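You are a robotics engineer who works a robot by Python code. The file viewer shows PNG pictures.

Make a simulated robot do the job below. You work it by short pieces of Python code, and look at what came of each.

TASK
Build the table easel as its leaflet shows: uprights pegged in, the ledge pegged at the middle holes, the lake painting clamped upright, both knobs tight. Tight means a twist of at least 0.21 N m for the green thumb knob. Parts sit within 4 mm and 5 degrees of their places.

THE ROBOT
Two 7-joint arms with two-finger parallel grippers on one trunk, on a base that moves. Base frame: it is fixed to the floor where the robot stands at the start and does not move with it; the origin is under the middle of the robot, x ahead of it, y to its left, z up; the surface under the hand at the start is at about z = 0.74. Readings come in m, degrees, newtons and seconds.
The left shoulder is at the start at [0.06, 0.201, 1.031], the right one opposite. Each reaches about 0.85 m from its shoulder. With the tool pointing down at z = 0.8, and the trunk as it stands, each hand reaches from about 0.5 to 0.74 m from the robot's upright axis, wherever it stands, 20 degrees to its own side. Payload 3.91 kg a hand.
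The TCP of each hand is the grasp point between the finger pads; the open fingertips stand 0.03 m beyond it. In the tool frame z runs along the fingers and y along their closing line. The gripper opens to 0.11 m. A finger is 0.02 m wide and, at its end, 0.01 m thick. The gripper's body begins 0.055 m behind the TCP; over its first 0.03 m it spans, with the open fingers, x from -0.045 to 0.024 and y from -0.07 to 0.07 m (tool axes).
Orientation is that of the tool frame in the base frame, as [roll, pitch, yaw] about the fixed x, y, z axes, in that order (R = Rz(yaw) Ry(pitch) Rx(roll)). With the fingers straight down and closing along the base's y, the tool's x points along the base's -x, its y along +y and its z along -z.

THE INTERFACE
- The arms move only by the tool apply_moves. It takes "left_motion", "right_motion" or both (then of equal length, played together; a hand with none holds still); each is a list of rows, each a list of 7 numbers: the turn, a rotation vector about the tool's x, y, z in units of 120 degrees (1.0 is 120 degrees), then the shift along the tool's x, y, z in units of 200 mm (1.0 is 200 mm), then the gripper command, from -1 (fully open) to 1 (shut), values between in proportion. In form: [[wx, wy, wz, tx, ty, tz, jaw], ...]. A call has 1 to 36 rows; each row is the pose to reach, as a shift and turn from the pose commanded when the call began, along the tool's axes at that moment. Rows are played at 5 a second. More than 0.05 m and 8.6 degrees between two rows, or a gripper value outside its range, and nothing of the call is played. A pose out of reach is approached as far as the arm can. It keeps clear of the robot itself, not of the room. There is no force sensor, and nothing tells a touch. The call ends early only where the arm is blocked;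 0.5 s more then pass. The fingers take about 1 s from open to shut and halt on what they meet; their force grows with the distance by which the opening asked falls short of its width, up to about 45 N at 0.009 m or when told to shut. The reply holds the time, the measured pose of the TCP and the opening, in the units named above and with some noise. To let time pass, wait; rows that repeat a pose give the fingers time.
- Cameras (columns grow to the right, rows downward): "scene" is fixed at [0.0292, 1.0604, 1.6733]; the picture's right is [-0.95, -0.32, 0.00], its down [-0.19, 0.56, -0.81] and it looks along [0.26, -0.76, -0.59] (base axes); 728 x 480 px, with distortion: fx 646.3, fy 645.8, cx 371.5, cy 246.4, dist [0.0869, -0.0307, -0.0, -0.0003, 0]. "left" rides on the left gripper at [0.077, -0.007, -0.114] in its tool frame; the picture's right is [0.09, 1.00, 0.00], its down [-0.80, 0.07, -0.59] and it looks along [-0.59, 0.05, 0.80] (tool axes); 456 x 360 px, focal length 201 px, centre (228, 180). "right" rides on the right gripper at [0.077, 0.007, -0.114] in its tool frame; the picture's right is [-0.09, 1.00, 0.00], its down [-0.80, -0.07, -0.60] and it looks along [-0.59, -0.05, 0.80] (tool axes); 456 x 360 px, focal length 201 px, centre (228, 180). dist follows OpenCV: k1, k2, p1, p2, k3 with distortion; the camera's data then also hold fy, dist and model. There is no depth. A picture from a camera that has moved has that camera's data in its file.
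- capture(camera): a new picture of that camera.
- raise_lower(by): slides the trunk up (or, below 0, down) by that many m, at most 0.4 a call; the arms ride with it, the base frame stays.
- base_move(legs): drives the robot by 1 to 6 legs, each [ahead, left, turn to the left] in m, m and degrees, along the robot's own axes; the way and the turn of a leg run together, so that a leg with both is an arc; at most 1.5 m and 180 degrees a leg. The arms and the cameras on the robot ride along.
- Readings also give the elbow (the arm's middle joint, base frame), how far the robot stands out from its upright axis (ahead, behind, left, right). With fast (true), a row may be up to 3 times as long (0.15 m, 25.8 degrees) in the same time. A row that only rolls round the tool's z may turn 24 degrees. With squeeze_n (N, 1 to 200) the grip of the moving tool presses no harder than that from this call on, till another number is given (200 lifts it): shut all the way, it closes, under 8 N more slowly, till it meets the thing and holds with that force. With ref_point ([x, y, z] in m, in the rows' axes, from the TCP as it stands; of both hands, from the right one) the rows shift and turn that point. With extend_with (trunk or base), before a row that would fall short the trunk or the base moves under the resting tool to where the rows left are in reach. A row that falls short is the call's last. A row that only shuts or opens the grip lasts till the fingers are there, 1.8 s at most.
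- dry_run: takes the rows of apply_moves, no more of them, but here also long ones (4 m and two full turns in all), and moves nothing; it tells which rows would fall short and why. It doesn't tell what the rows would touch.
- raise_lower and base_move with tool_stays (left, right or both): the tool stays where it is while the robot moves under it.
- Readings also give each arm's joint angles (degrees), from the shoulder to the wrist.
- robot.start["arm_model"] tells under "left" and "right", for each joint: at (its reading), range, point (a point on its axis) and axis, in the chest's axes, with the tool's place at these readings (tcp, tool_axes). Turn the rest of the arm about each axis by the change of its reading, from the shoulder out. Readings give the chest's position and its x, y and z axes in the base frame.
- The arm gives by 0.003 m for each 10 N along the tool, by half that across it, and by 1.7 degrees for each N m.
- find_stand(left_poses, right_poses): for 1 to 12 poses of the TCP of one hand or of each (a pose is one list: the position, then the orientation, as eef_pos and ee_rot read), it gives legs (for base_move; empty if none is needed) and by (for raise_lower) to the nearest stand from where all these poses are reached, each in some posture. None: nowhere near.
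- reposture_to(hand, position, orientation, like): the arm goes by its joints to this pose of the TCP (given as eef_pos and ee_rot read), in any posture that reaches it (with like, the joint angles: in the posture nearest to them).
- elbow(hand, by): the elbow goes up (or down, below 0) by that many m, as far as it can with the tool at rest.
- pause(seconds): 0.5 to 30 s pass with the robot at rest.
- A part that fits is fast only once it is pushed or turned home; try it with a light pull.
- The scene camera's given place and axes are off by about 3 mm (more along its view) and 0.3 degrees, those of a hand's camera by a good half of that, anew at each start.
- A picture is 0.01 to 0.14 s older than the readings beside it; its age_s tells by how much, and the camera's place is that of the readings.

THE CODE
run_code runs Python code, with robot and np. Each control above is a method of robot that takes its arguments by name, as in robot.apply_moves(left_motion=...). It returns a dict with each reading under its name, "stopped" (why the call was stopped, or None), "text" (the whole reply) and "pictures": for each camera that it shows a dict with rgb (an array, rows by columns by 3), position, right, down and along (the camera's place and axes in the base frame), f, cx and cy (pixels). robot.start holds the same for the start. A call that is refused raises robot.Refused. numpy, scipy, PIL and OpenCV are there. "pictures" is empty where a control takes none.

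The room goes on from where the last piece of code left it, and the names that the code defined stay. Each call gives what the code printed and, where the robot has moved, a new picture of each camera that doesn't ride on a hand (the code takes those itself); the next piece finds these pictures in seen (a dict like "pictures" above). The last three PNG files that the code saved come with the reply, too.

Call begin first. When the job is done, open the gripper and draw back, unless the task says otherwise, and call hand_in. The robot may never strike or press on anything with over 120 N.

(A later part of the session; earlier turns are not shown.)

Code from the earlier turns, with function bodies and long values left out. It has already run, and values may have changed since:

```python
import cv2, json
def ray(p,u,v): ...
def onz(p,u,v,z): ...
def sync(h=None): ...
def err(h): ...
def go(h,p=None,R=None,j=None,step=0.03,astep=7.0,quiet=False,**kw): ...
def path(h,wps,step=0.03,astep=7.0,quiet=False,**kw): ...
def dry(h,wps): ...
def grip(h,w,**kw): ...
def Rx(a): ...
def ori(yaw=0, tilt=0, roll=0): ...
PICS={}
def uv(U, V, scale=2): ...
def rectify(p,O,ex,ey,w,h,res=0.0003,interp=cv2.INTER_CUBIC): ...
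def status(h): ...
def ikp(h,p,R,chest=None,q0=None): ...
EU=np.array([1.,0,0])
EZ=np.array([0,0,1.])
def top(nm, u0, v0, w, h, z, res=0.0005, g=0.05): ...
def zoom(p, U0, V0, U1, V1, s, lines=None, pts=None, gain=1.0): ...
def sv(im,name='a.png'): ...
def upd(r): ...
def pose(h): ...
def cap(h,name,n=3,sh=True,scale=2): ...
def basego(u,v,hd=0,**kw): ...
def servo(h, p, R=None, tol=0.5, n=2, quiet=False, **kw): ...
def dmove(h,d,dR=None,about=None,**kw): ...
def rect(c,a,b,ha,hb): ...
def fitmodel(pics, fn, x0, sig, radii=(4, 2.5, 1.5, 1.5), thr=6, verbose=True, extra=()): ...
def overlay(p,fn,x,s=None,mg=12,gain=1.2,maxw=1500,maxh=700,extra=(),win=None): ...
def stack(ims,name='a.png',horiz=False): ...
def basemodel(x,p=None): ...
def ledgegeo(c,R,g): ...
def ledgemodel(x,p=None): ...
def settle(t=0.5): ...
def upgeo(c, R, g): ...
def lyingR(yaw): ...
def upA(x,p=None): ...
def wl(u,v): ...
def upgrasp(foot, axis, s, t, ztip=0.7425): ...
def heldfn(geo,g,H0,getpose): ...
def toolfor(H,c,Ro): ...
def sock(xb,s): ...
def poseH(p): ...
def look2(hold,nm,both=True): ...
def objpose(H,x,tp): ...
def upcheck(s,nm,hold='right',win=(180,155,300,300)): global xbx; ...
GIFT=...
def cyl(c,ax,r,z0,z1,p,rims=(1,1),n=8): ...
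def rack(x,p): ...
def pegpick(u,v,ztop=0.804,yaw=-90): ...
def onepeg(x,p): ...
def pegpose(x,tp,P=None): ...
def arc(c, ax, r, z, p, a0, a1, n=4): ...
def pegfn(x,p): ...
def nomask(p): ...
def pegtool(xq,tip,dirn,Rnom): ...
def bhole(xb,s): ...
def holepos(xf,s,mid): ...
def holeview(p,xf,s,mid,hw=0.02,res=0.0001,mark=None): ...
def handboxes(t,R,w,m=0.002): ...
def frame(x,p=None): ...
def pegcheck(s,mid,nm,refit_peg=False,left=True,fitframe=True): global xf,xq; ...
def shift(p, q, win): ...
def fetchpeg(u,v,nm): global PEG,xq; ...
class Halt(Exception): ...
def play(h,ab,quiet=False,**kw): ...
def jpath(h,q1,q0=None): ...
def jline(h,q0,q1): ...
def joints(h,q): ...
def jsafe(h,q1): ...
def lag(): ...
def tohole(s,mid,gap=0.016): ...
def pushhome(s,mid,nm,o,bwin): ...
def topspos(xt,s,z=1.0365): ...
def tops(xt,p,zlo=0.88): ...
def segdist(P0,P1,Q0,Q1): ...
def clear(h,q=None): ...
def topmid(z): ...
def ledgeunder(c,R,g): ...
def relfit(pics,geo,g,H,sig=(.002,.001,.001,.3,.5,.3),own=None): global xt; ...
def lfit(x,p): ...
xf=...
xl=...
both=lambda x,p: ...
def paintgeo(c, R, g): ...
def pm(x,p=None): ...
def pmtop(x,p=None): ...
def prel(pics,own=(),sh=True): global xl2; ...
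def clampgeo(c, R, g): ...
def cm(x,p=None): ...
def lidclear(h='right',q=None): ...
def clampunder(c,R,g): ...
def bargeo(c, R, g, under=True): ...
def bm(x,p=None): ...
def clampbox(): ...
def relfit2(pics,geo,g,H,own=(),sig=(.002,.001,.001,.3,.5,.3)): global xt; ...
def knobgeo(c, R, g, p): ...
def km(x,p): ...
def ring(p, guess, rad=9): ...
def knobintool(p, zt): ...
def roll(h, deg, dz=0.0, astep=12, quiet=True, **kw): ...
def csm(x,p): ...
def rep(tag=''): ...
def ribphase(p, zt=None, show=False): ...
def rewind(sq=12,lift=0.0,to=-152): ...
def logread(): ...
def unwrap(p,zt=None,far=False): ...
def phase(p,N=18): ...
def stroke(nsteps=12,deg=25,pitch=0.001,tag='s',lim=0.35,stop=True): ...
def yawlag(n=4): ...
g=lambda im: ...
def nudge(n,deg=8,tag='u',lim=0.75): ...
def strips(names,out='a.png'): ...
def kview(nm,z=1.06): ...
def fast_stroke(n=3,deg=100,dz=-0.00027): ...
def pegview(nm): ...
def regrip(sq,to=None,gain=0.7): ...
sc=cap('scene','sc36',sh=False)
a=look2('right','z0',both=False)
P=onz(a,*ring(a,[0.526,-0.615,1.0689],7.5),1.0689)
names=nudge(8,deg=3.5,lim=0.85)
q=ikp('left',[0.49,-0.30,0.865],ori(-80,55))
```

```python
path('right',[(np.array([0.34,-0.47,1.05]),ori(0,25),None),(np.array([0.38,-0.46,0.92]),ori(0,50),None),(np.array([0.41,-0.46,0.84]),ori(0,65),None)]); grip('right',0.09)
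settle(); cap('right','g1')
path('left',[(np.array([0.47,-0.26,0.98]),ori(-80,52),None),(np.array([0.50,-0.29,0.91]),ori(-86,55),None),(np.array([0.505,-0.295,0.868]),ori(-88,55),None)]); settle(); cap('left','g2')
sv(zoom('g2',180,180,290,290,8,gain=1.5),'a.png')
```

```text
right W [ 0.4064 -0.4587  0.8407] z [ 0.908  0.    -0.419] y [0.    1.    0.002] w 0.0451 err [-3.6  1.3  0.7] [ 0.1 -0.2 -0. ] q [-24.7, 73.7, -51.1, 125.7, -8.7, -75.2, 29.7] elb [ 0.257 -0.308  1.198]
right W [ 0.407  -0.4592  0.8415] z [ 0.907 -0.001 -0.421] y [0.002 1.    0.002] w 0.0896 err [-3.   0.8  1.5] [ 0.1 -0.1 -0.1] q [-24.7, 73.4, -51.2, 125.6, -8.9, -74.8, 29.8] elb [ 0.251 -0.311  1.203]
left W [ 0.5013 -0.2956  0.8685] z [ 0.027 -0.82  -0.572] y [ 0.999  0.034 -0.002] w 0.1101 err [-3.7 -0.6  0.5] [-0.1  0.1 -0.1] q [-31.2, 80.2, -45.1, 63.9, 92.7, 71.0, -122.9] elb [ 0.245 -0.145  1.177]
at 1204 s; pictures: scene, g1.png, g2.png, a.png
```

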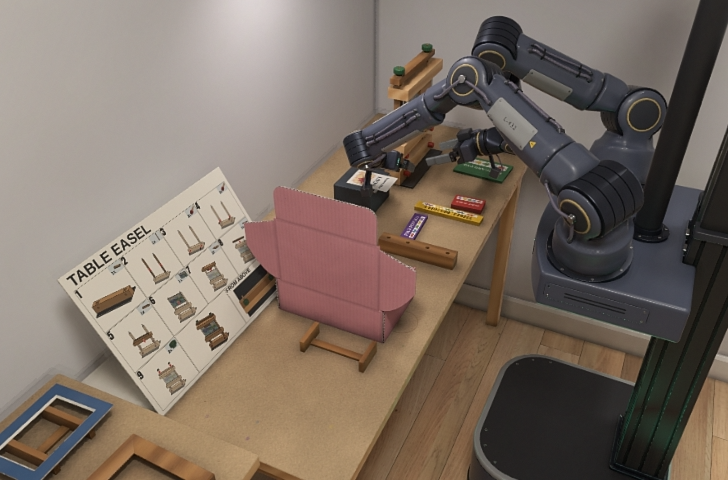

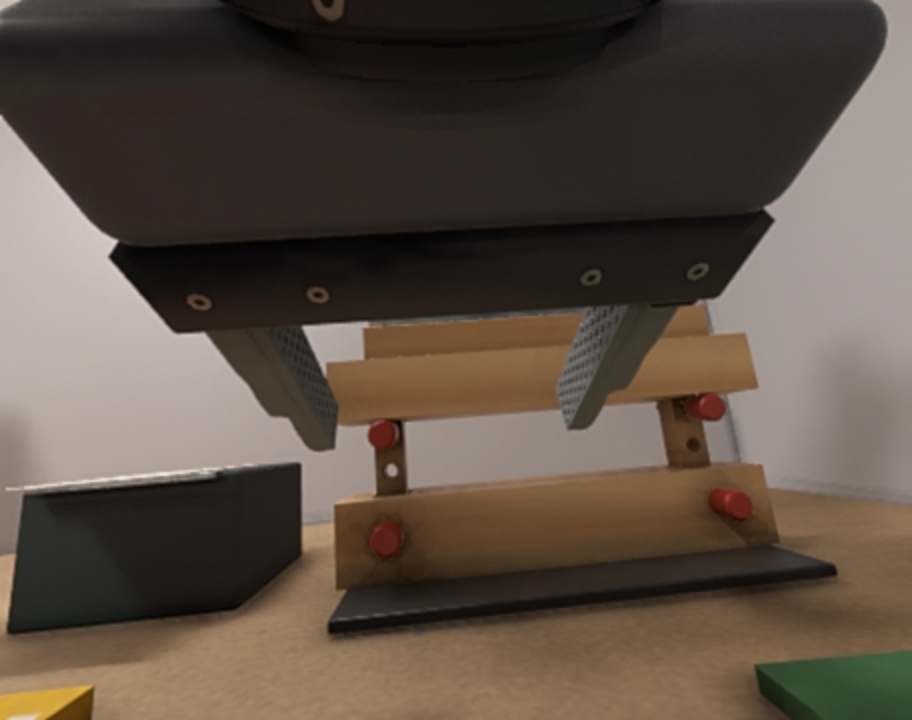

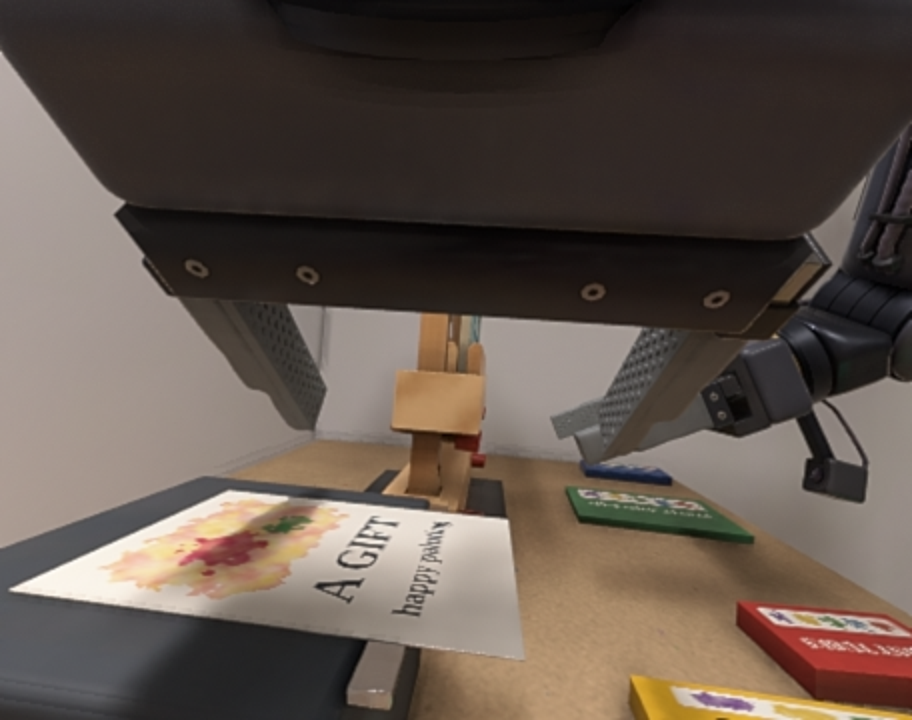

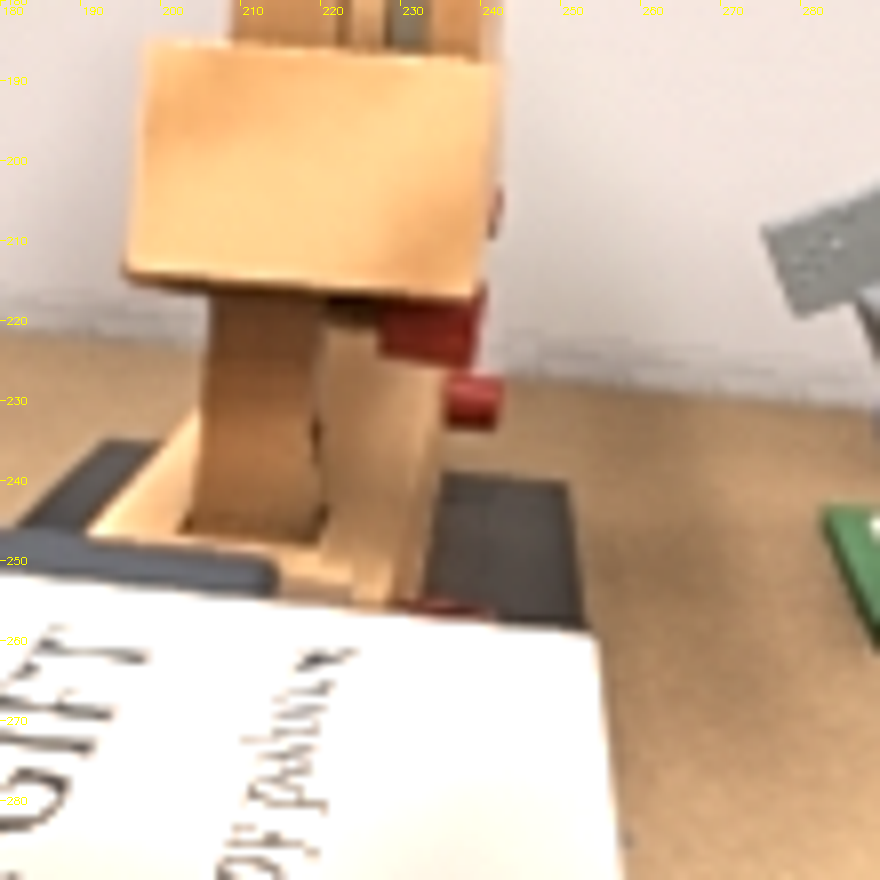

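```python
upd(robot.elbow(hand='right',by=0.03)); sync('right'); status('right')
xf=fitmodel(['g1','g2'],frame,xf,[.002,.002,.5,.001],radii=(3,2,1.2),extra=lfit(xl,None)[1]+[GIFT] if isinstance(GIFT,tuple) else lfit(xl,None)[1]); print(xf)
xl=fitmodel(['g1','g2'],lfit,xl,[.002,.002,.002,.5,.5,.5],radii=(3,2,1.2),extra=frame(xf)[1]); print(xl)
def onu(p,U,V,u):
    o,d=ray(p,*uv(U,V)); return o+d*(u-o[0])/d[0]
print(onu(PICS['g1'],383,434,0.495),onu(PICS['g1'],711,406,0.496))
both=lambda x,p:(lfit(xl,p)[0]+frame(xf)[0],lfit(xl,p)[1]+frame(xf)[1])
sv(overlay('g1',both,None,maxw=1500,maxh=1000,gain=1.6),'a.png')
```

```text
right W [ 0.4062 -0.459   0.8412] z [ 0.907 -0.001 -0.422] y [0.002 1.    0.001] w 0.0896 err [0. 0. 0.] [0. 0. 0.] q [-16.5, 65.4, -41.4, 125.7, -10.5, -72.9, 17.3] elb [ 0.254 -0.37   1.226]
fit n/med [(226, 0.27), (120, 0.38)]
[ 0.5288 -0.5182  0.5084 -0.0007]
fit n/med [(123, 0.28), (115, 0.56)]
[ 0.5278 -0.518   0.8356  0.1753  0.3068  0.5997]
[ 0.495  -0.4231  0.8269] [ 0.496  -0.6127  0.8273]
at 1205 s; pictures: scene, a.png
```

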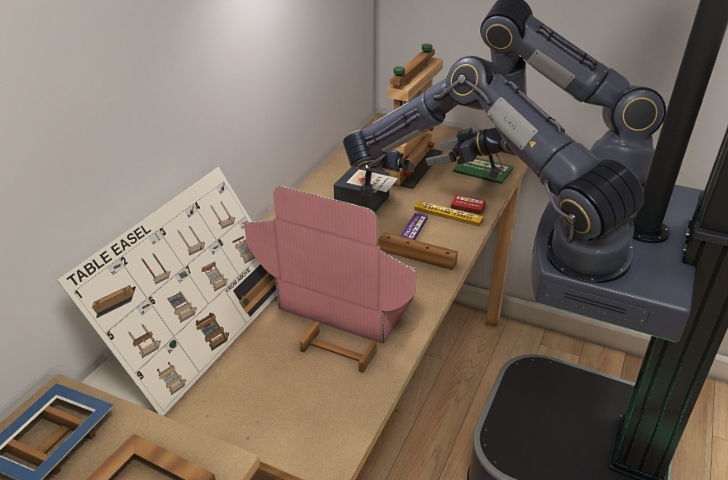

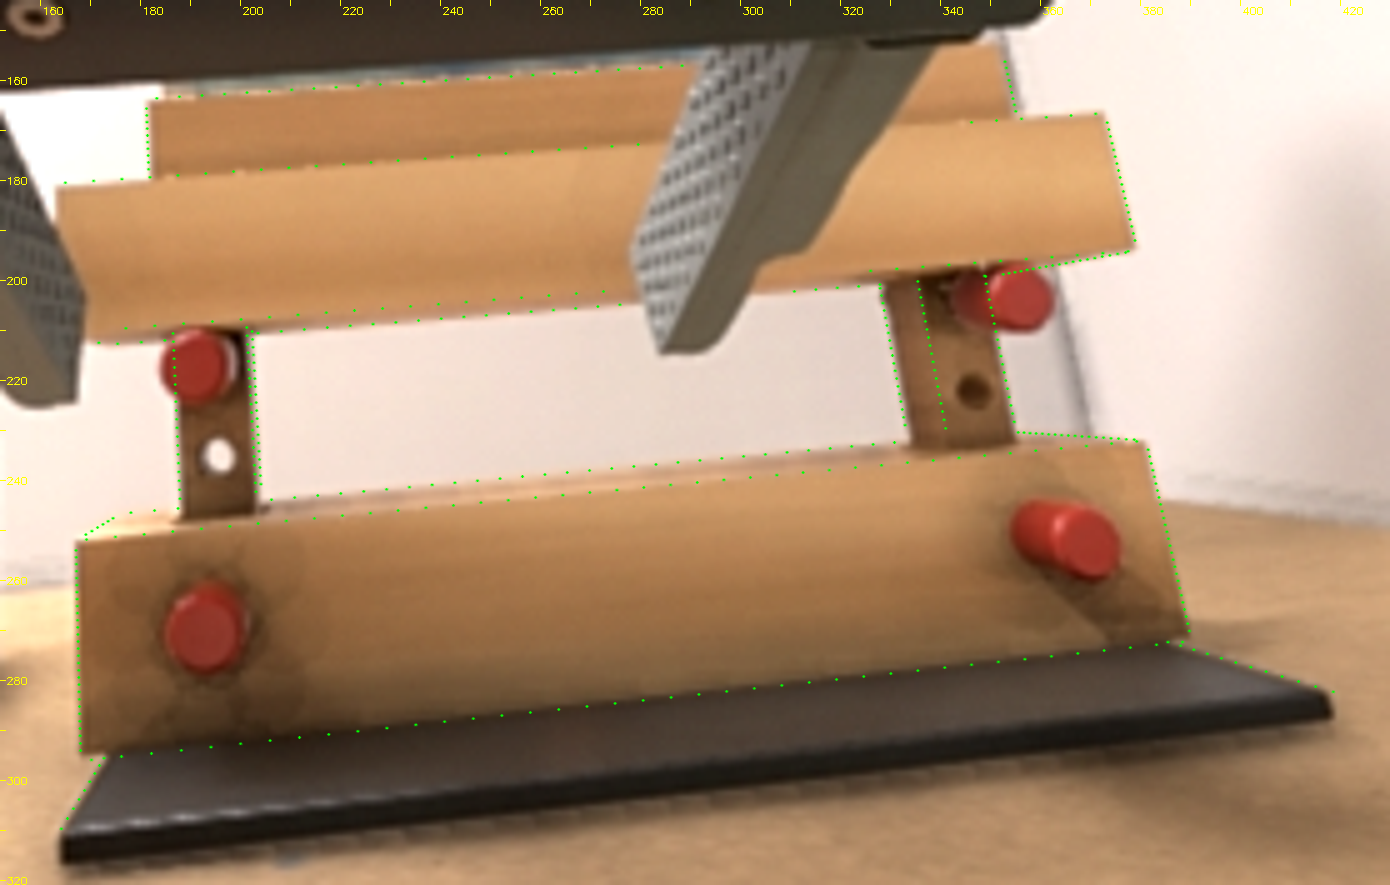

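```python
Rp=ori(0.5,65)
grip('right',0.0,squeeze_n=20)
go('right',np.array([0.43,-0.4235,0.833]),Rp,step=0.015)
servo('right',[0.456,-0.4232,0.831],Rp,step=0.008,n=3); settle()
def pview(nm):
    a,b=look2('right',nm); return [zoom(b,190,190,275,255,8,gain=1.5),zoom(a,190,170,265,250,6,gain=1.5)]
stack(pview('g3'),'a.png',True); rep()
```

```text
right W [ 0.4063 -0.459   0.8416] z [ 0.907  0.    -0.422] y [0.001 1.    0.003] w 0.0003 err [0.1 0.1 0.4] [0.1 0.  0. ] q [-16.4, 65.2, -41.3, 125.7, -10.7, -72.8, 17.3] elb [ 0.254 -0.373  1.228]
right W [ 0.4322 -0.4239  0.8327] z [ 0.908  0.004 -0.42 ] y [-0.007  1.    -0.004] w 0.0003 err [ 2.2 -0.4 -0.3] [-0.2 -0.2 -0.1] q [-20.2, 67.6, -37.6, 121.2, -3.9, -67.9, 15.3] elb [ 0.254 -0.346  1.221]
right W [ 0.4555 -0.4234  0.8317] z [ 0.906  0.012 -0.424] y [-0.011  1.     0.005] w 0.0003 err [ 1.8 -0.6  0.8] [ 0.1 -0.2  0.2] q [-19.5, 67.2, -37.3, 116.8, -5.1, -63.4, 15.8] elb [ 0.253 -0.353  1.225]
 p [ 0.4555 -0.4234  0.8316] err [ 1.9 -0.7  0.6] [ 0.13 -0.15  0.14] w 0.0003 q7 15.8 elb [ 0.25 -0.35  1.23]
at 1214 s; pictures: scene, a.png
```

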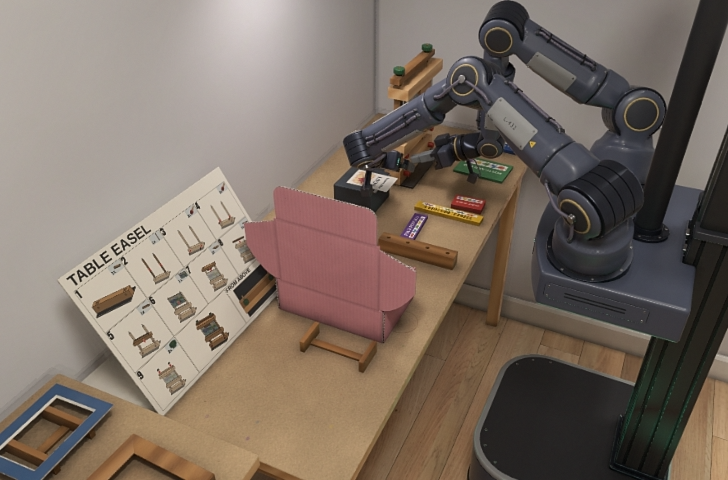

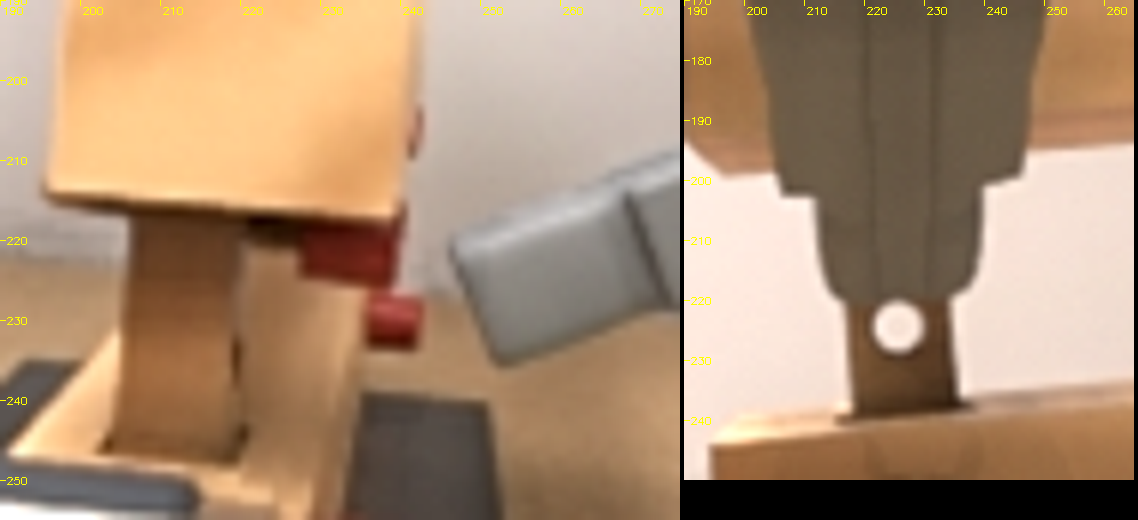

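```python
dmove('right',[0.006,0,-0.0005],step=0.003); e0=err('right')[0][0]; ims=[]
for i in range(8):
    dmove('right',[0.002,0,0],step=0.001,quiet=True); rep(i)
    if i in(2,5): ims.append(pview('g4')[0])
    if err('right')[0][0]<-0.6: print('resist'); break
ims.append(pview('g5')[0]); stack(ims,'a.png',True)
```

```text
right W [ 0.4618 -0.4231  0.8304] z [ 0.905  0.011 -0.425] y [-0.01   1.     0.005] w 0.0003 err [ 2.2 -0.3 -0. ] [ 0.2 -0.1  0.1] q [-19.4, 67.4, -37.1, 115.6, -4.9, -62.3, 15.8] elb [ 0.254 -0.352  1.22 ]
0 p [ 0.4628 -0.4226  0.8307] err [1.2 0.2 0.2] [ 0.2  -0.04  0.09] w 0.0003 q7 15.9 elb [ 0.25 -0.35  1.22]
1 p [ 0.4638 -0.4229  0.831 ] err [ 0.2 -0.1  0.6] [ 0.21 -0.08  0.22] w 0.0003 q7 15.9 elb [ 0.25 -0.35  1.22]
2 p [ 0.4641 -0.4235  0.8307] err [-1.5 -0.7  0.2] [ 0.18 -0.13  0.14] w 0.0003 q7 15.9 elb [ 0.25 -0.35  1.22]
resist
at 1217 s; pictures: scene, a.png
```

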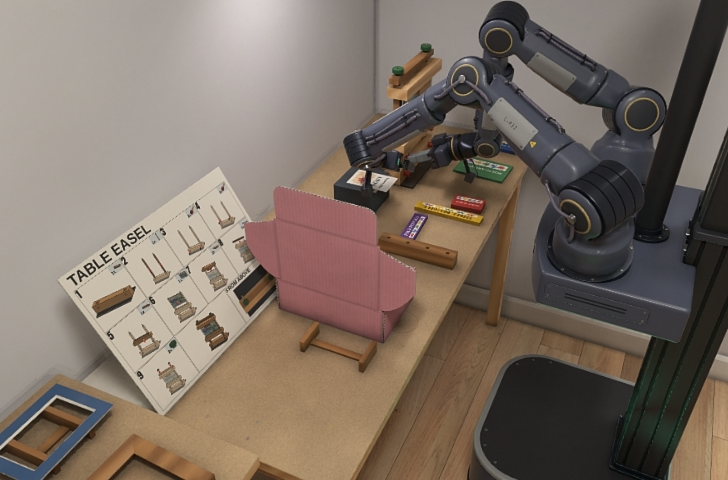

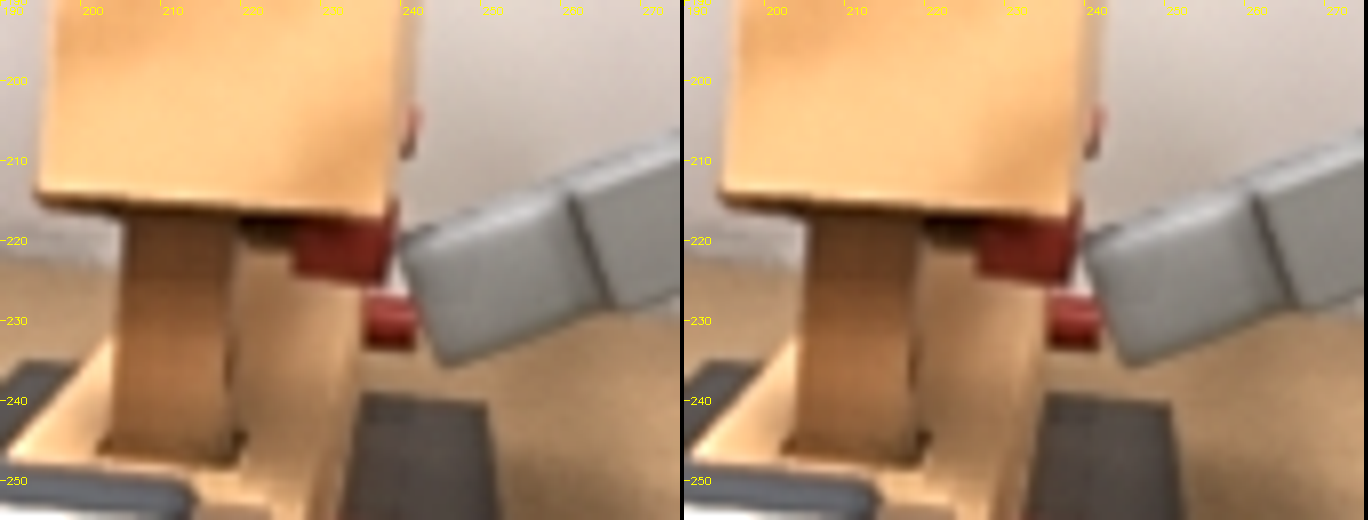

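```python
dmove('right',[-0.008,0,0],step=0.002)
import linecache,types
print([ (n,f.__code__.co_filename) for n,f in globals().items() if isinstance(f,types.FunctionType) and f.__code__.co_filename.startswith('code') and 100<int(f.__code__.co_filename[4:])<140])
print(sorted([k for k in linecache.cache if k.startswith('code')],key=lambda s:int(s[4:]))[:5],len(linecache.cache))
stack(pview('g6'),'a.png',True)
```

```text
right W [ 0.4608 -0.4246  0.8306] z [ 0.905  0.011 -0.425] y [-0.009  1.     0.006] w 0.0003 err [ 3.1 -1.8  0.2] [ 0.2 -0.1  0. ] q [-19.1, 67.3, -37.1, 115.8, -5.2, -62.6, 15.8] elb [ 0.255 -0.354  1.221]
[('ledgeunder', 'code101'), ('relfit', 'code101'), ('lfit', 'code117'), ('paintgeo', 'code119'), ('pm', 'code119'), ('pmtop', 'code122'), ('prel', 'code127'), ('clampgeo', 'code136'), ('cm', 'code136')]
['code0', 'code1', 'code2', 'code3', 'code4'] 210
at 1218 s; pictures: scene, a.png
```

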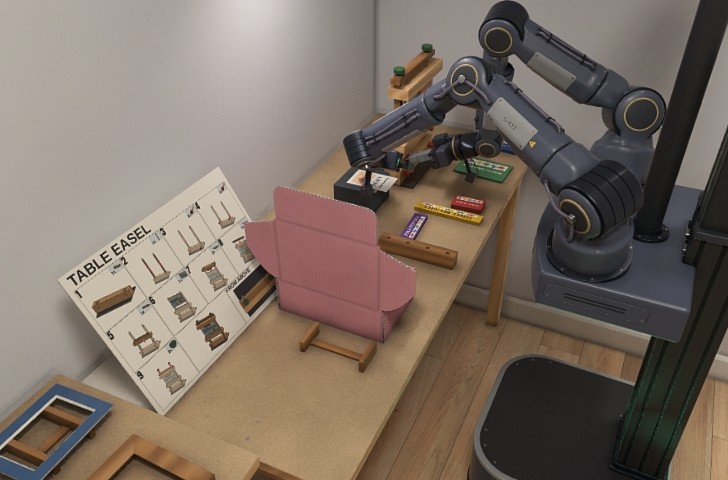

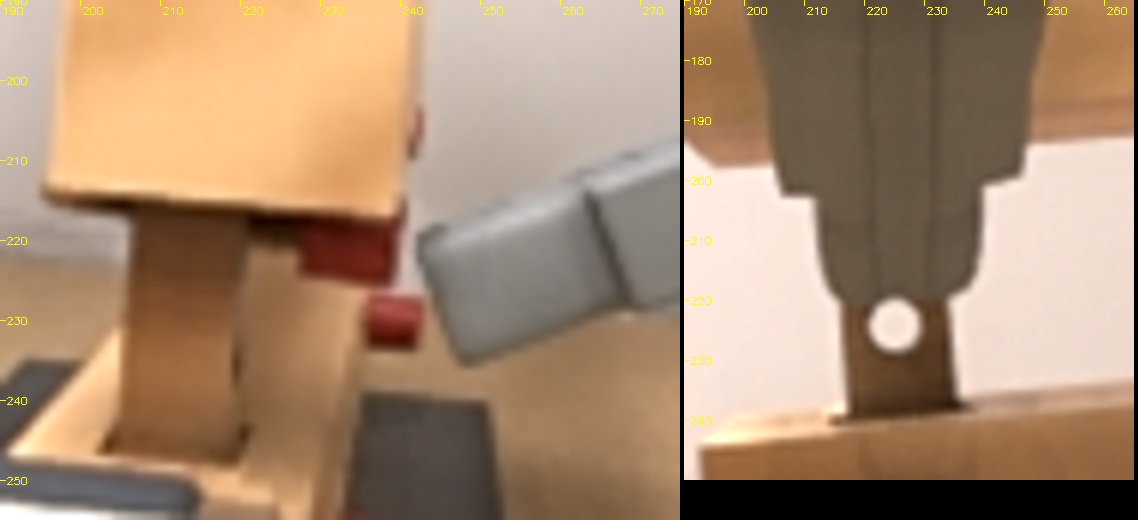

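```python
ims=[]
for n in('r12','p9o','p16','t6o','t9r','v3'):
    ims.append(top(n,0.59,-0.40,0.05,0.07,0.8305,0.0002,0.01))
stack(ims,'a.png',True)
ims=[]
for n in('l14','p8x','p13x','p15','k10','w1'):
    p=PICS[n]; ims.append(rectify(p,np.array([0.55,-0.613,0.85]),-EU,-EZ,0.07,0.06,0.0003)); 
    for uu in(0.5045,0.495,0.52): x_=int((0.55-uu)/0.0003); cv2.line(ims[-1],(x_,0),(x_,20),(0,255,255),1); cv2.line(ims[-1],(x_,110),(x_,130),(0,255,255),1)
stack([np.clip(i*1.5,0,255).astype(np.uint8) for i in ims],'b.png',True)
```

```text
at 1218 s; pictures: a.png, b.png
```

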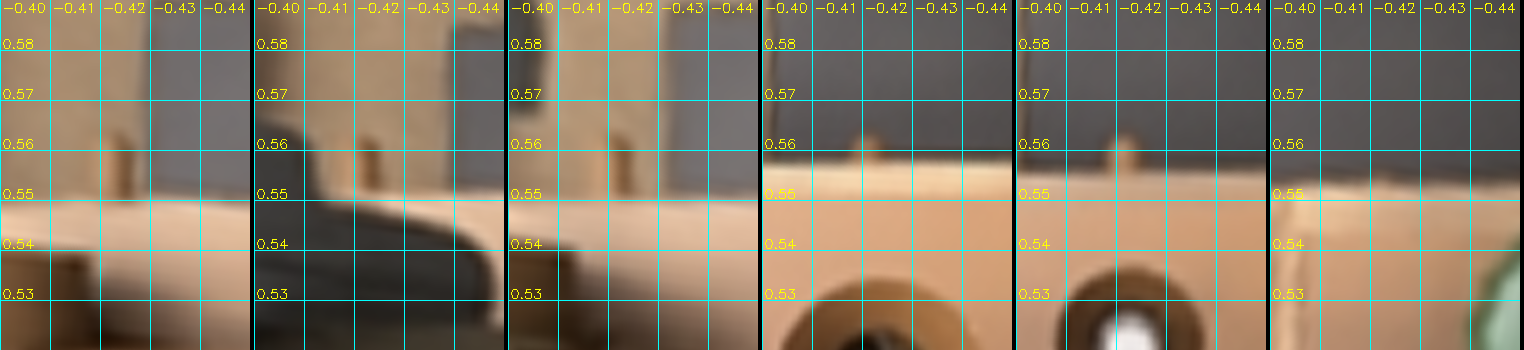

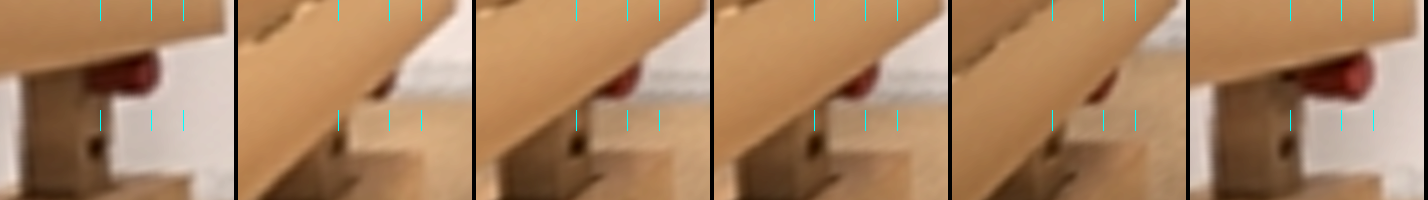

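```python
def gaps(b):
    # positions (flipped px) of the upright's front edge, the head's rear edge and the base's corner, from colour edges
    im=b['rgb'][::-1,::-1].astype(float); red=im[...,0]/(im[...,1]+8)
    r=red[222:224,205:242].mean(0); i=np.argmax(r>(r.min()+r.max())/2); hr=205+i-1+((r.min()+r.max())/2-r[i-1])/(r[i]-r[i-1])+0.5
    g=im[226:232,212:226].sum(-1).mean(0); m=(g[:3].mean()+g[-3:].mean())/2; j=np.argmax(g>m); uf=212+j-1+(m-g[j-1])/(g[j]-g[j-1])+0.5
    return round(hr,2),round(uf,2),round((hr-uf)*1.3,1),shift(PICS['g3x'],b,(228,236,256,254))[:2]
for n in('g3x','g5x','g6x'): print(n,gaps(PICS[n]))
dmove('right',[0.0065,0,-0.0005],step=0.001,quiet=True); rep('push')
ims=[]
for k,(dv,dz) in enumerate(((0,-0.0012),(0,0.0012),(0,0.001),(0,-0.001),(0.001,0),(-0.002,0),(0.001,0))):
    dmove('right',[0,dv,dz],step=0.001,quiet=True); b=cap('left','wg',n=2,sh=False); print(k,pose('right')[0],err('right')[0].round(1),gaps(b))
    if k in(0,2,6): ims.append(zoom(b,195,200,265,250,8,gain=1.5))
stack(ims,'a.png',True)
```

```text
g3x (np.float64(227.91), np.float64(219.77), np.float64(10.6), (0.0, 0.0))
g5x (np.float64(226.9), np.float64(219.31), np.float64(9.9), (-0.125, 0.125))
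g6x (np.float64(227.9), np.float64(219.91), np.float64(10.4), (0.0, 0.0))
push p [ 0.4644 -0.4238  0.8301] err [ 0.3 -1.   0.2] [ 0.2  -0.04  0.09] w 0.0003 q7 15.8 elb [ 0.25 -0.35  1.22]
0 [ 0.4647 -0.4243  0.8298] [ 0.5 -1.5  1.1] (np.float64(226.65), np.float64(219.53), np.float64(9.2), (-0.25, 0.125))
1 [ 0.4647 -0.424   0.8298] [ 0.6 -1.2 -0.2] (np.float64(226.64), np.float64(219.82), np.float64(8.9), (-0.125, 0.0))
2 [ 0.4645 -0.4237  0.8301] [ 0.4 -0.9 -0.8] (np.float64(226.66), np.float64(219.92), np.float64(8.8), (0.0, 0.0))
3 [ 0.4648 -0.4234  0.8307] [ 0.6 -0.6  0.8] (np.float64(226.75), np.float64(219.98), np.float64(8.8), (0.0, 0.0))
4 [ 0.4645 -0.423   0.8301] [ 0.4 -1.2  0.1] (np.float64(226.54), np.float64(219.44), np.float64(9.2), (0.0, 0.125))
5 [ 0.465  -0.4237  0.8305] [0.9 0.1 0.6] (np.float64(226.55), np.float64(219.72), np.float64(8.9), (0.0, 0.0))
6 [ 0.4649 -0.4238  0.83  ] [ 0.7 -1.   0.1] (np.float64(226.6), np.float64(219.81), np.float64(8.8), (0.0, 0.0))
at 1223 s; pictures: scene, a.png
```

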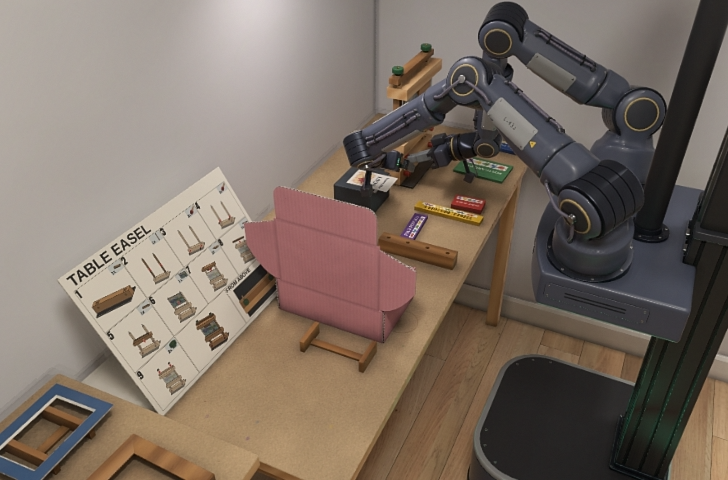

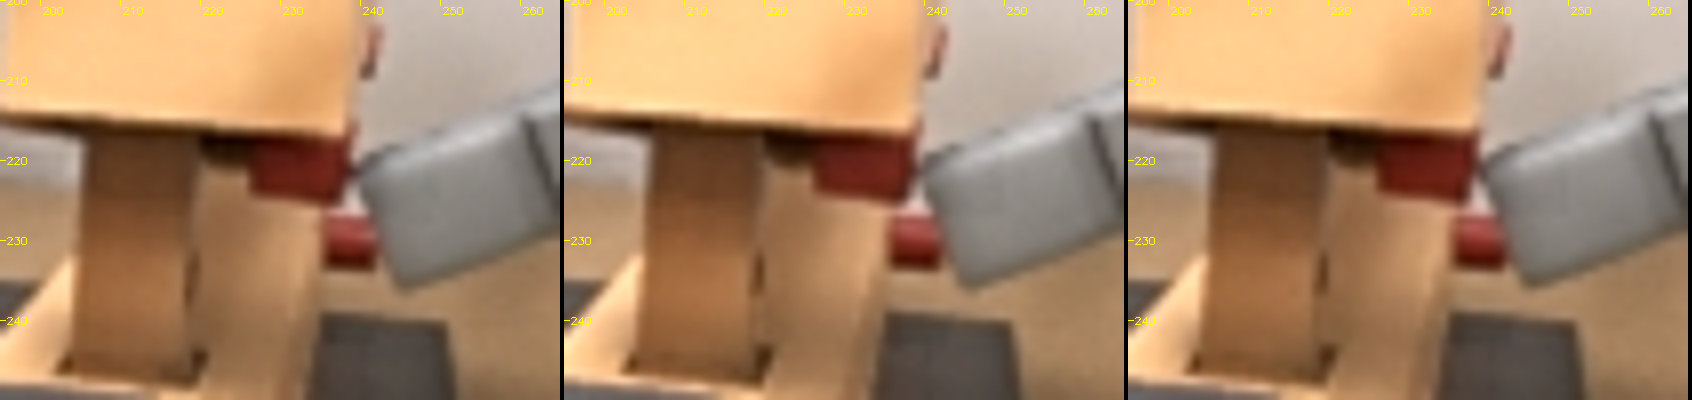

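```python
ims=[]
for k in range(9):
    dmove('right',[0.0015,0,0],step=0.00075,quiet=True); b=cap('left','wg',n=2,sh=False); g=gaps(b); e=err('right')[0]; print(k,pose('right')[0],e.round(1),[float(x) for x in g[:3]],g[3])
    if k in(2,5): ims.append(zoom(b,195,200,265,250,8,gain=1.5))
    if abs(g[3][0])>0.55 or e[0]<-2.2: print('stop'); break
ims.append(zoom(b,195,200,265,250,8,gain=1.5)); stack(ims,'a.png',True)
```

```text
0 [ 0.4652 -0.4234  0.8307] [-0.4 -0.6  0.7] [226.24, 219.97, 8.2] (-0.125, 0.0)
1 [ 0.4663 -0.4233  0.8302] [-0.8 -0.5  0.2] [225.7, 219.65, 7.9] (-0.125, 0.125)
2 [ 0.4668 -0.4231  0.8302] [-1.8 -0.3  0.2] [225.35, 219.89, 7.1] (-0.25, 0.0)
3 [ 0.4672 -0.424   0.8292] [-3.  -1.2 -0.7] [225.2, 219.18, 7.8] (-0.125, 0.125)
stop
at 1225 s; pictures: scene, a.png
```

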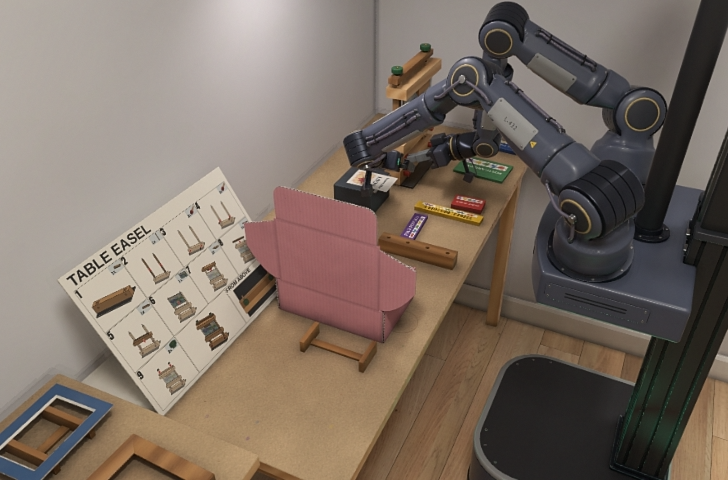

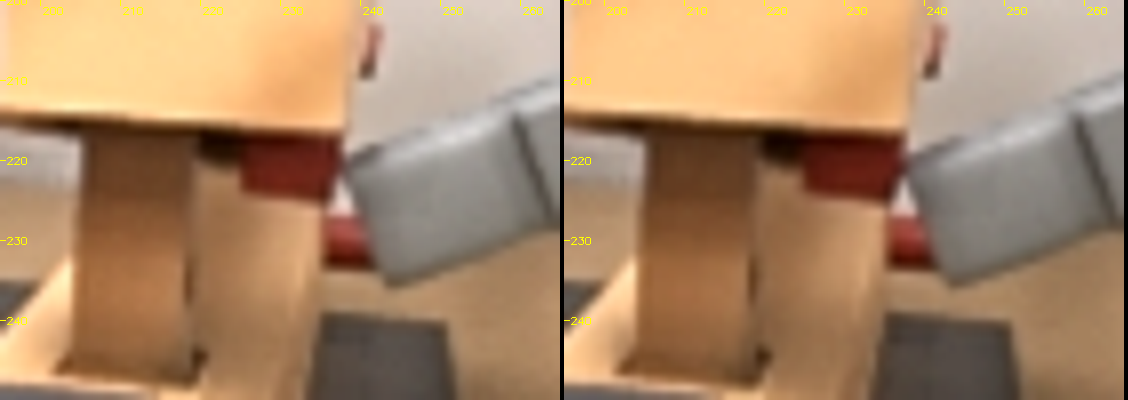

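```python
def edges(b):
    im=b['rgb'][::-1,::-1].astype(float); out=[]
    def cross(r,x0):
        m=(r[:2].mean()+r[-2:].mean())/2; s=np.sign(r[-1]-r[0]); i=np.argmax(s*(r-m)>0); return round(float(x0+i-1+(m-r[i-1])/(r[i]-r[i-1])+0.5),2)
    g=im.sum(-1); hr=int(gaps(b)[0])
    out.append(cross(g[210:219,199:203].mean(1),210))     # ledge bottom, rear
    out.append(cross(g[213:222,hr+2:hr+8].mean(1),213))     # ledge bottom, front
    out.append(cross(im[221:229,hr+1:hr+4,1].mean(1),221)); out.append(cross(im[221:229,hr+5:hr+8,1].mean(1),221))   # head bottom, rear and front
    return out
print(edges(PICS['g3x']),edges(PICS['g6x']),edges(PICS['wg']))
dmove('right',[-0.0012,0,0],quiet=True); ims=[]
for k,dz in enumerate((-0.001,-0.001,-0.001,0.001,0.001,0.001,0.001,0.001)):
    dmove('right',[0,0,dz],step=0.001,quiet=True); b=cap('left','wg',n=3,sh=False); g=gaps(b); e=err('right')[0]; print(k,pose('right')[0],e.round(1),[float(x) for x in g[:3]],g[3],edges(b))
    if k in(2,7): ims.append(zoom(b,195,200,265,250,10,gain=1.5))
stack(ims,'a.png',True)
```

```text
[213.79, 216.95, 224.95, 225.68] [213.53, 216.49, 224.79, 225.41] [213.64, 216.11, 224.53, 224.99]
0 [ 0.4671 -0.4243  0.8291] [-1.8 -1.5  0.2] [225.03, 219.58, 7.1] (-0.125, 0.125) [213.47, 216.03, 224.31, 224.92]
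1 [ 0.4674 -0.4239  0.8282] [-1.5 -1.1  0.3] [224.83, 219.23, 7.3] (-0.25, 0.125) [213.64, 216.09, 224.26, 224.89]
2 [ 0.4676 -0.4238  0.8277] [-1.3 -1.   0.7] [224.81, 219.56, 6.8] (-0.125, 0.25) [213.64, 216.11, 224.29, 224.94]
3 [ 0.4677 -0.4238  0.8276] [-1.3 -1.  -0.3] [224.59, 219.42, 6.7] (-0.25, 0.25) [213.59, 216.09, 224.26, 224.93]
4 [ 0.4678 -0.424   0.828 ] [-1.1 -1.2 -0.9] [224.52, 219.62, 6.4] (-0.25, 0.25) [213.58, 216.08, 224.26, 224.91]
5 [ 0.4679 -0.4236  0.8289] [-1.  -0.8 -1. ] [224.56, 220.03, 5.9] (-0.125, 0.125) [213.3, 215.93, 224.09, 224.81]
6 [ 0.4691 -0.4233  0.8305] [ 0.2 -0.5 -0.5] [223.93, 219.91, 5.2] (-0.125, 0.125) [212.88, 215.57, 223.9, 224.7]
7 [ 0.4694 -0.4235  0.8308] [ 0.5 -0.7 -1.1] [223.75, 219.86, 5.1] (-0.125, 0.0) [212.9, 215.47, 223.88, 224.66]
at 1228 s; pictures: scene, a.png
```

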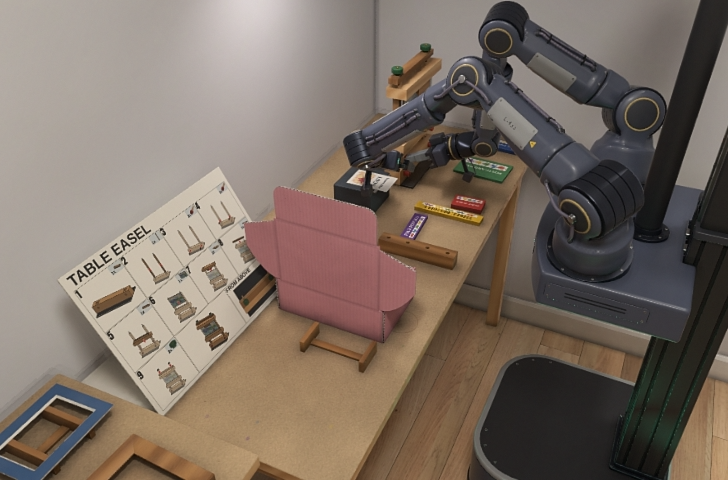

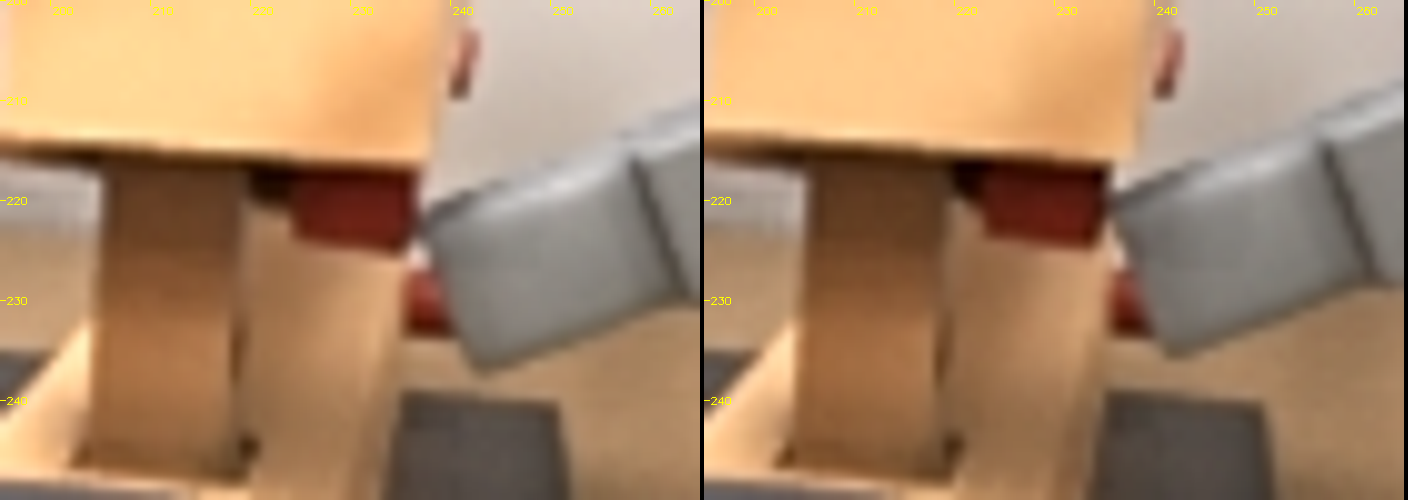

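```python
def cyc(n,du=0.002,meas=True,elim=-1.6):
    for c in range(n):
        dmove('right',[0,0,-0.0035],step=0.0018,quiet=True)
        e=err('right')[0][0]; d=float(np.clip((e-elim)/1000,0,du))
        dmove('right',[d,0,0.0005],step=0.001,quiet=True); dmove('right',[0,0,0.003],step=0.0006,quiet=True)
        b=cap('left','wg',n=3,sh=False); e=err('right')[0]
        print(c,pose('right')[0],e.round(1),[float(x) for x in gaps(b)[:3]] if meas else '',shift(PICS['g3x'],b,(236,240,256,254))[:2])
    return b
b=cyc(3); sv(zoom(b,195,200,265,250,10,gain=1.5),'a.png')
```

```text
0 [ 0.4712 -0.4231  0.831 ] [ 0.3 -0.3 -0.9] [222.26, 220.25, 2.6] (0.0, 0.125)
1 [ 0.4731 -0.4241  0.8309] [ 0.2 -1.3 -1. ] [220.53, 220.26, 0.3] (0.0, 0.125)
2 [ 0.4741 -0.4234  0.8296] [-0.8 -0.6 -2.4] [219.52, 220.34, -1.1] (0.0, 0.25)
at 1237 s; pictures: scene, a.png
```

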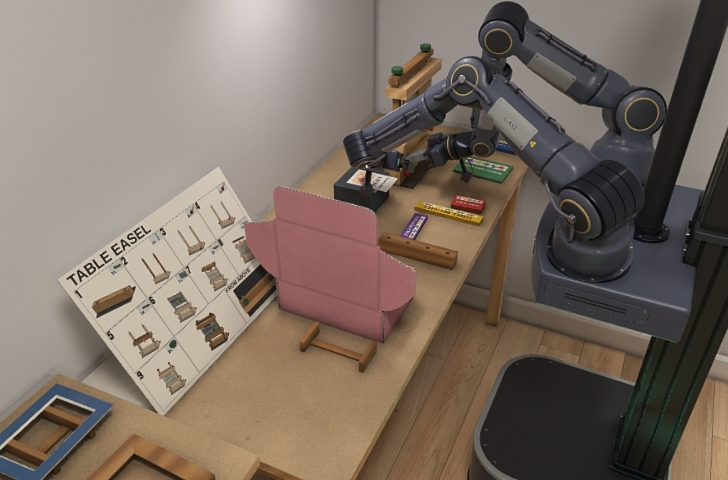

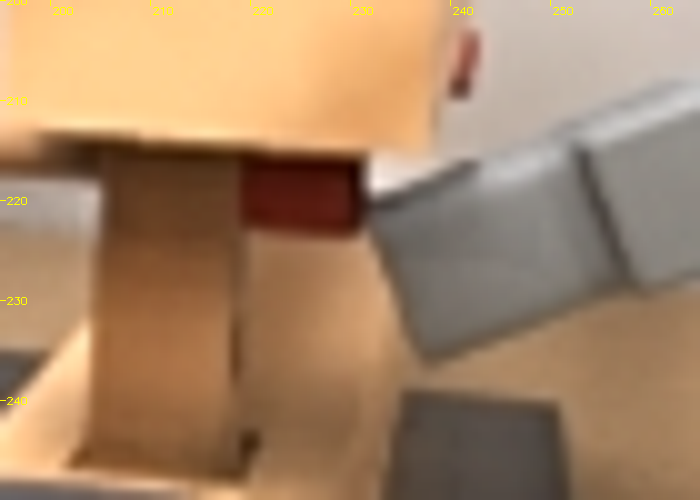

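```python
dmove('right',[-0.002,0,-0.002],step=0.001,quiet=True); dmove('right',[-0.012,0,0],step=0.003,quiet=True); dmove('right',[-0.025,0,0.003],step=0.01)
b=cap('left','g7',sh=False); print(gaps(b)); ims=[zoom(b,195,195,265,250,8,gain=1.5)]
go('right',np.array([0.43,-0.52,0.834]),Rp,step=0.02); go('right',np.array([0.43,-0.6125,0.833]),Rp,step=0.02)
servo('right',[0.456,-0.6127,0.8305],Rp,step=0.008,n=3); settle(); ims+=pview('g8'); rep(); stack(ims,'a.png',True)
```

```text
right W [ 0.4389 -0.4235  0.8322] z [ 0.905  0.007 -0.426] y [-0.009  1.    -0.002] w 0.0003 err [ 2.9 -0.7 -0.7] [-0.2 -0.1  0. ] q [-20.2, 67.4, -37.6, 120.0, -4.3, -66.1, 15.5] elb [ 0.253 -0.348  1.224]
(np.float64(221.87), np.float64(219.73), np.float64(2.8), (0.0, 0.0))
right W [ 0.4307 -0.5213  0.8321] z [ 0.905  0.011 -0.426] y [-0.012  1.    -0.   ] w 0.0003 err [ 0.7 -1.3 -1.9] [-0.   0.2  0.2] q [-7.0, 64.5, -44.4, 117.0, -21.9, -70.1, 20.6] elb [ 0.262 -0.42   1.214]
right W [ 0.4325 -0.6136  0.831 ] z [ 0.904  0.008 -0.426] y [-0.01   1.    -0.002] w 0.0003 err [ 2.5 -1.1 -2. ] [-0.1  0.2  0.1] q [3.9, 63.8, -49.9, 107.6, -34.9, -70.9, 28.1] elb [ 0.265 -0.477  1.2  ]
right W [ 0.4558 -0.6117  0.832 ] z [ 0.905  0.006 -0.425] y [-0.009  1.    -0.006] w 0.0003 err [ 3.5 -0.3 -1.1] [-0.3 -0.   0.2] q [3.1, 64.1, -48.9, 104.0, -34.2, -67.0, 29.3] elb [ 0.262 -0.471  1.198]
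 p [ 0.4558 -0.6119  0.8321] err [ 3.5 -0.4 -1. ] [-0.34 -0.05  0.23] w 0.0003 q7 29.3 elb [ 0.27 -0.47  1.2 ]
at 1245 s; pictures: scene, a.png
```

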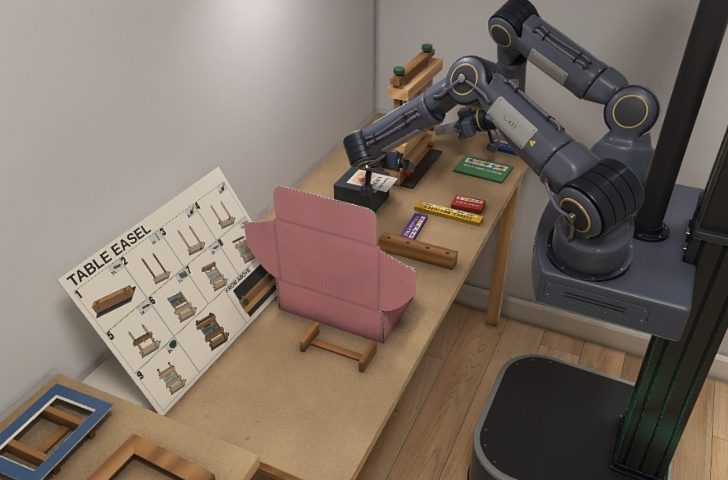

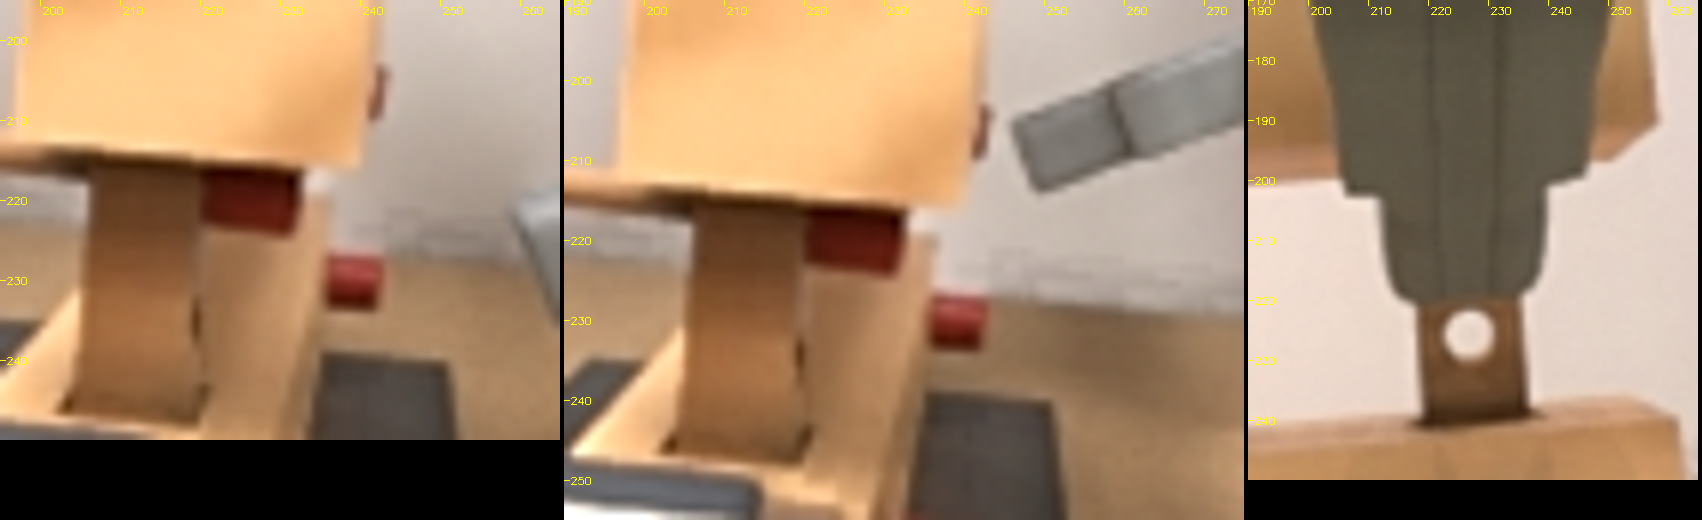

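```python
dmove('right',[0.006,-0.0005,-0.001],step=0.002,quiet=True); rep()
for i in range(4):
    dmove('right',[0.0015,0,0],step=0.001,quiet=True); rep(i)
    if err('right')[0][0]<1.6: break
b=cyc(3,meas=False,elim=-0.5); stack(pview('g9'),'a.png',True)
```

```text
p [ 0.4613 -0.6132  0.8311] err [ 3.1 -1.3 -1. ] [-0.36 -0.03  0.19] w 0.0003 q7 29.7 elb [ 0.26 -0.47  1.2 ]
0 p [ 0.462  -0.6127  0.8307] err [ 2.3 -0.7 -1.4] [-0.36 -0.04  0.27] w 0.0003 q7 29.7 elb [ 0.27 -0.47  1.2 ]
1 p [ 0.4621 -0.6133  0.8305] err [ 0.8 -1.3 -1.7] [-0.34  0.02  0.23] w 0.0003 q7 29.8 elb [ 0.26 -0.47  1.2 ]
0 [ 0.4639 -0.6121  0.8302] [ 0.6 -0.1 -1.9]  (0.0, 0.25)
1 [ 0.4653 -0.6134  0.8287] [ 0.6 -1.5 -3.5]  (-0.125, 0.125)
2 [ 0.4661 -0.6129  0.8289] [ 0.6 -0.9 -3.2]  (-0.125, 0.25)
at 1255 s; pictures: scene, a.png
```

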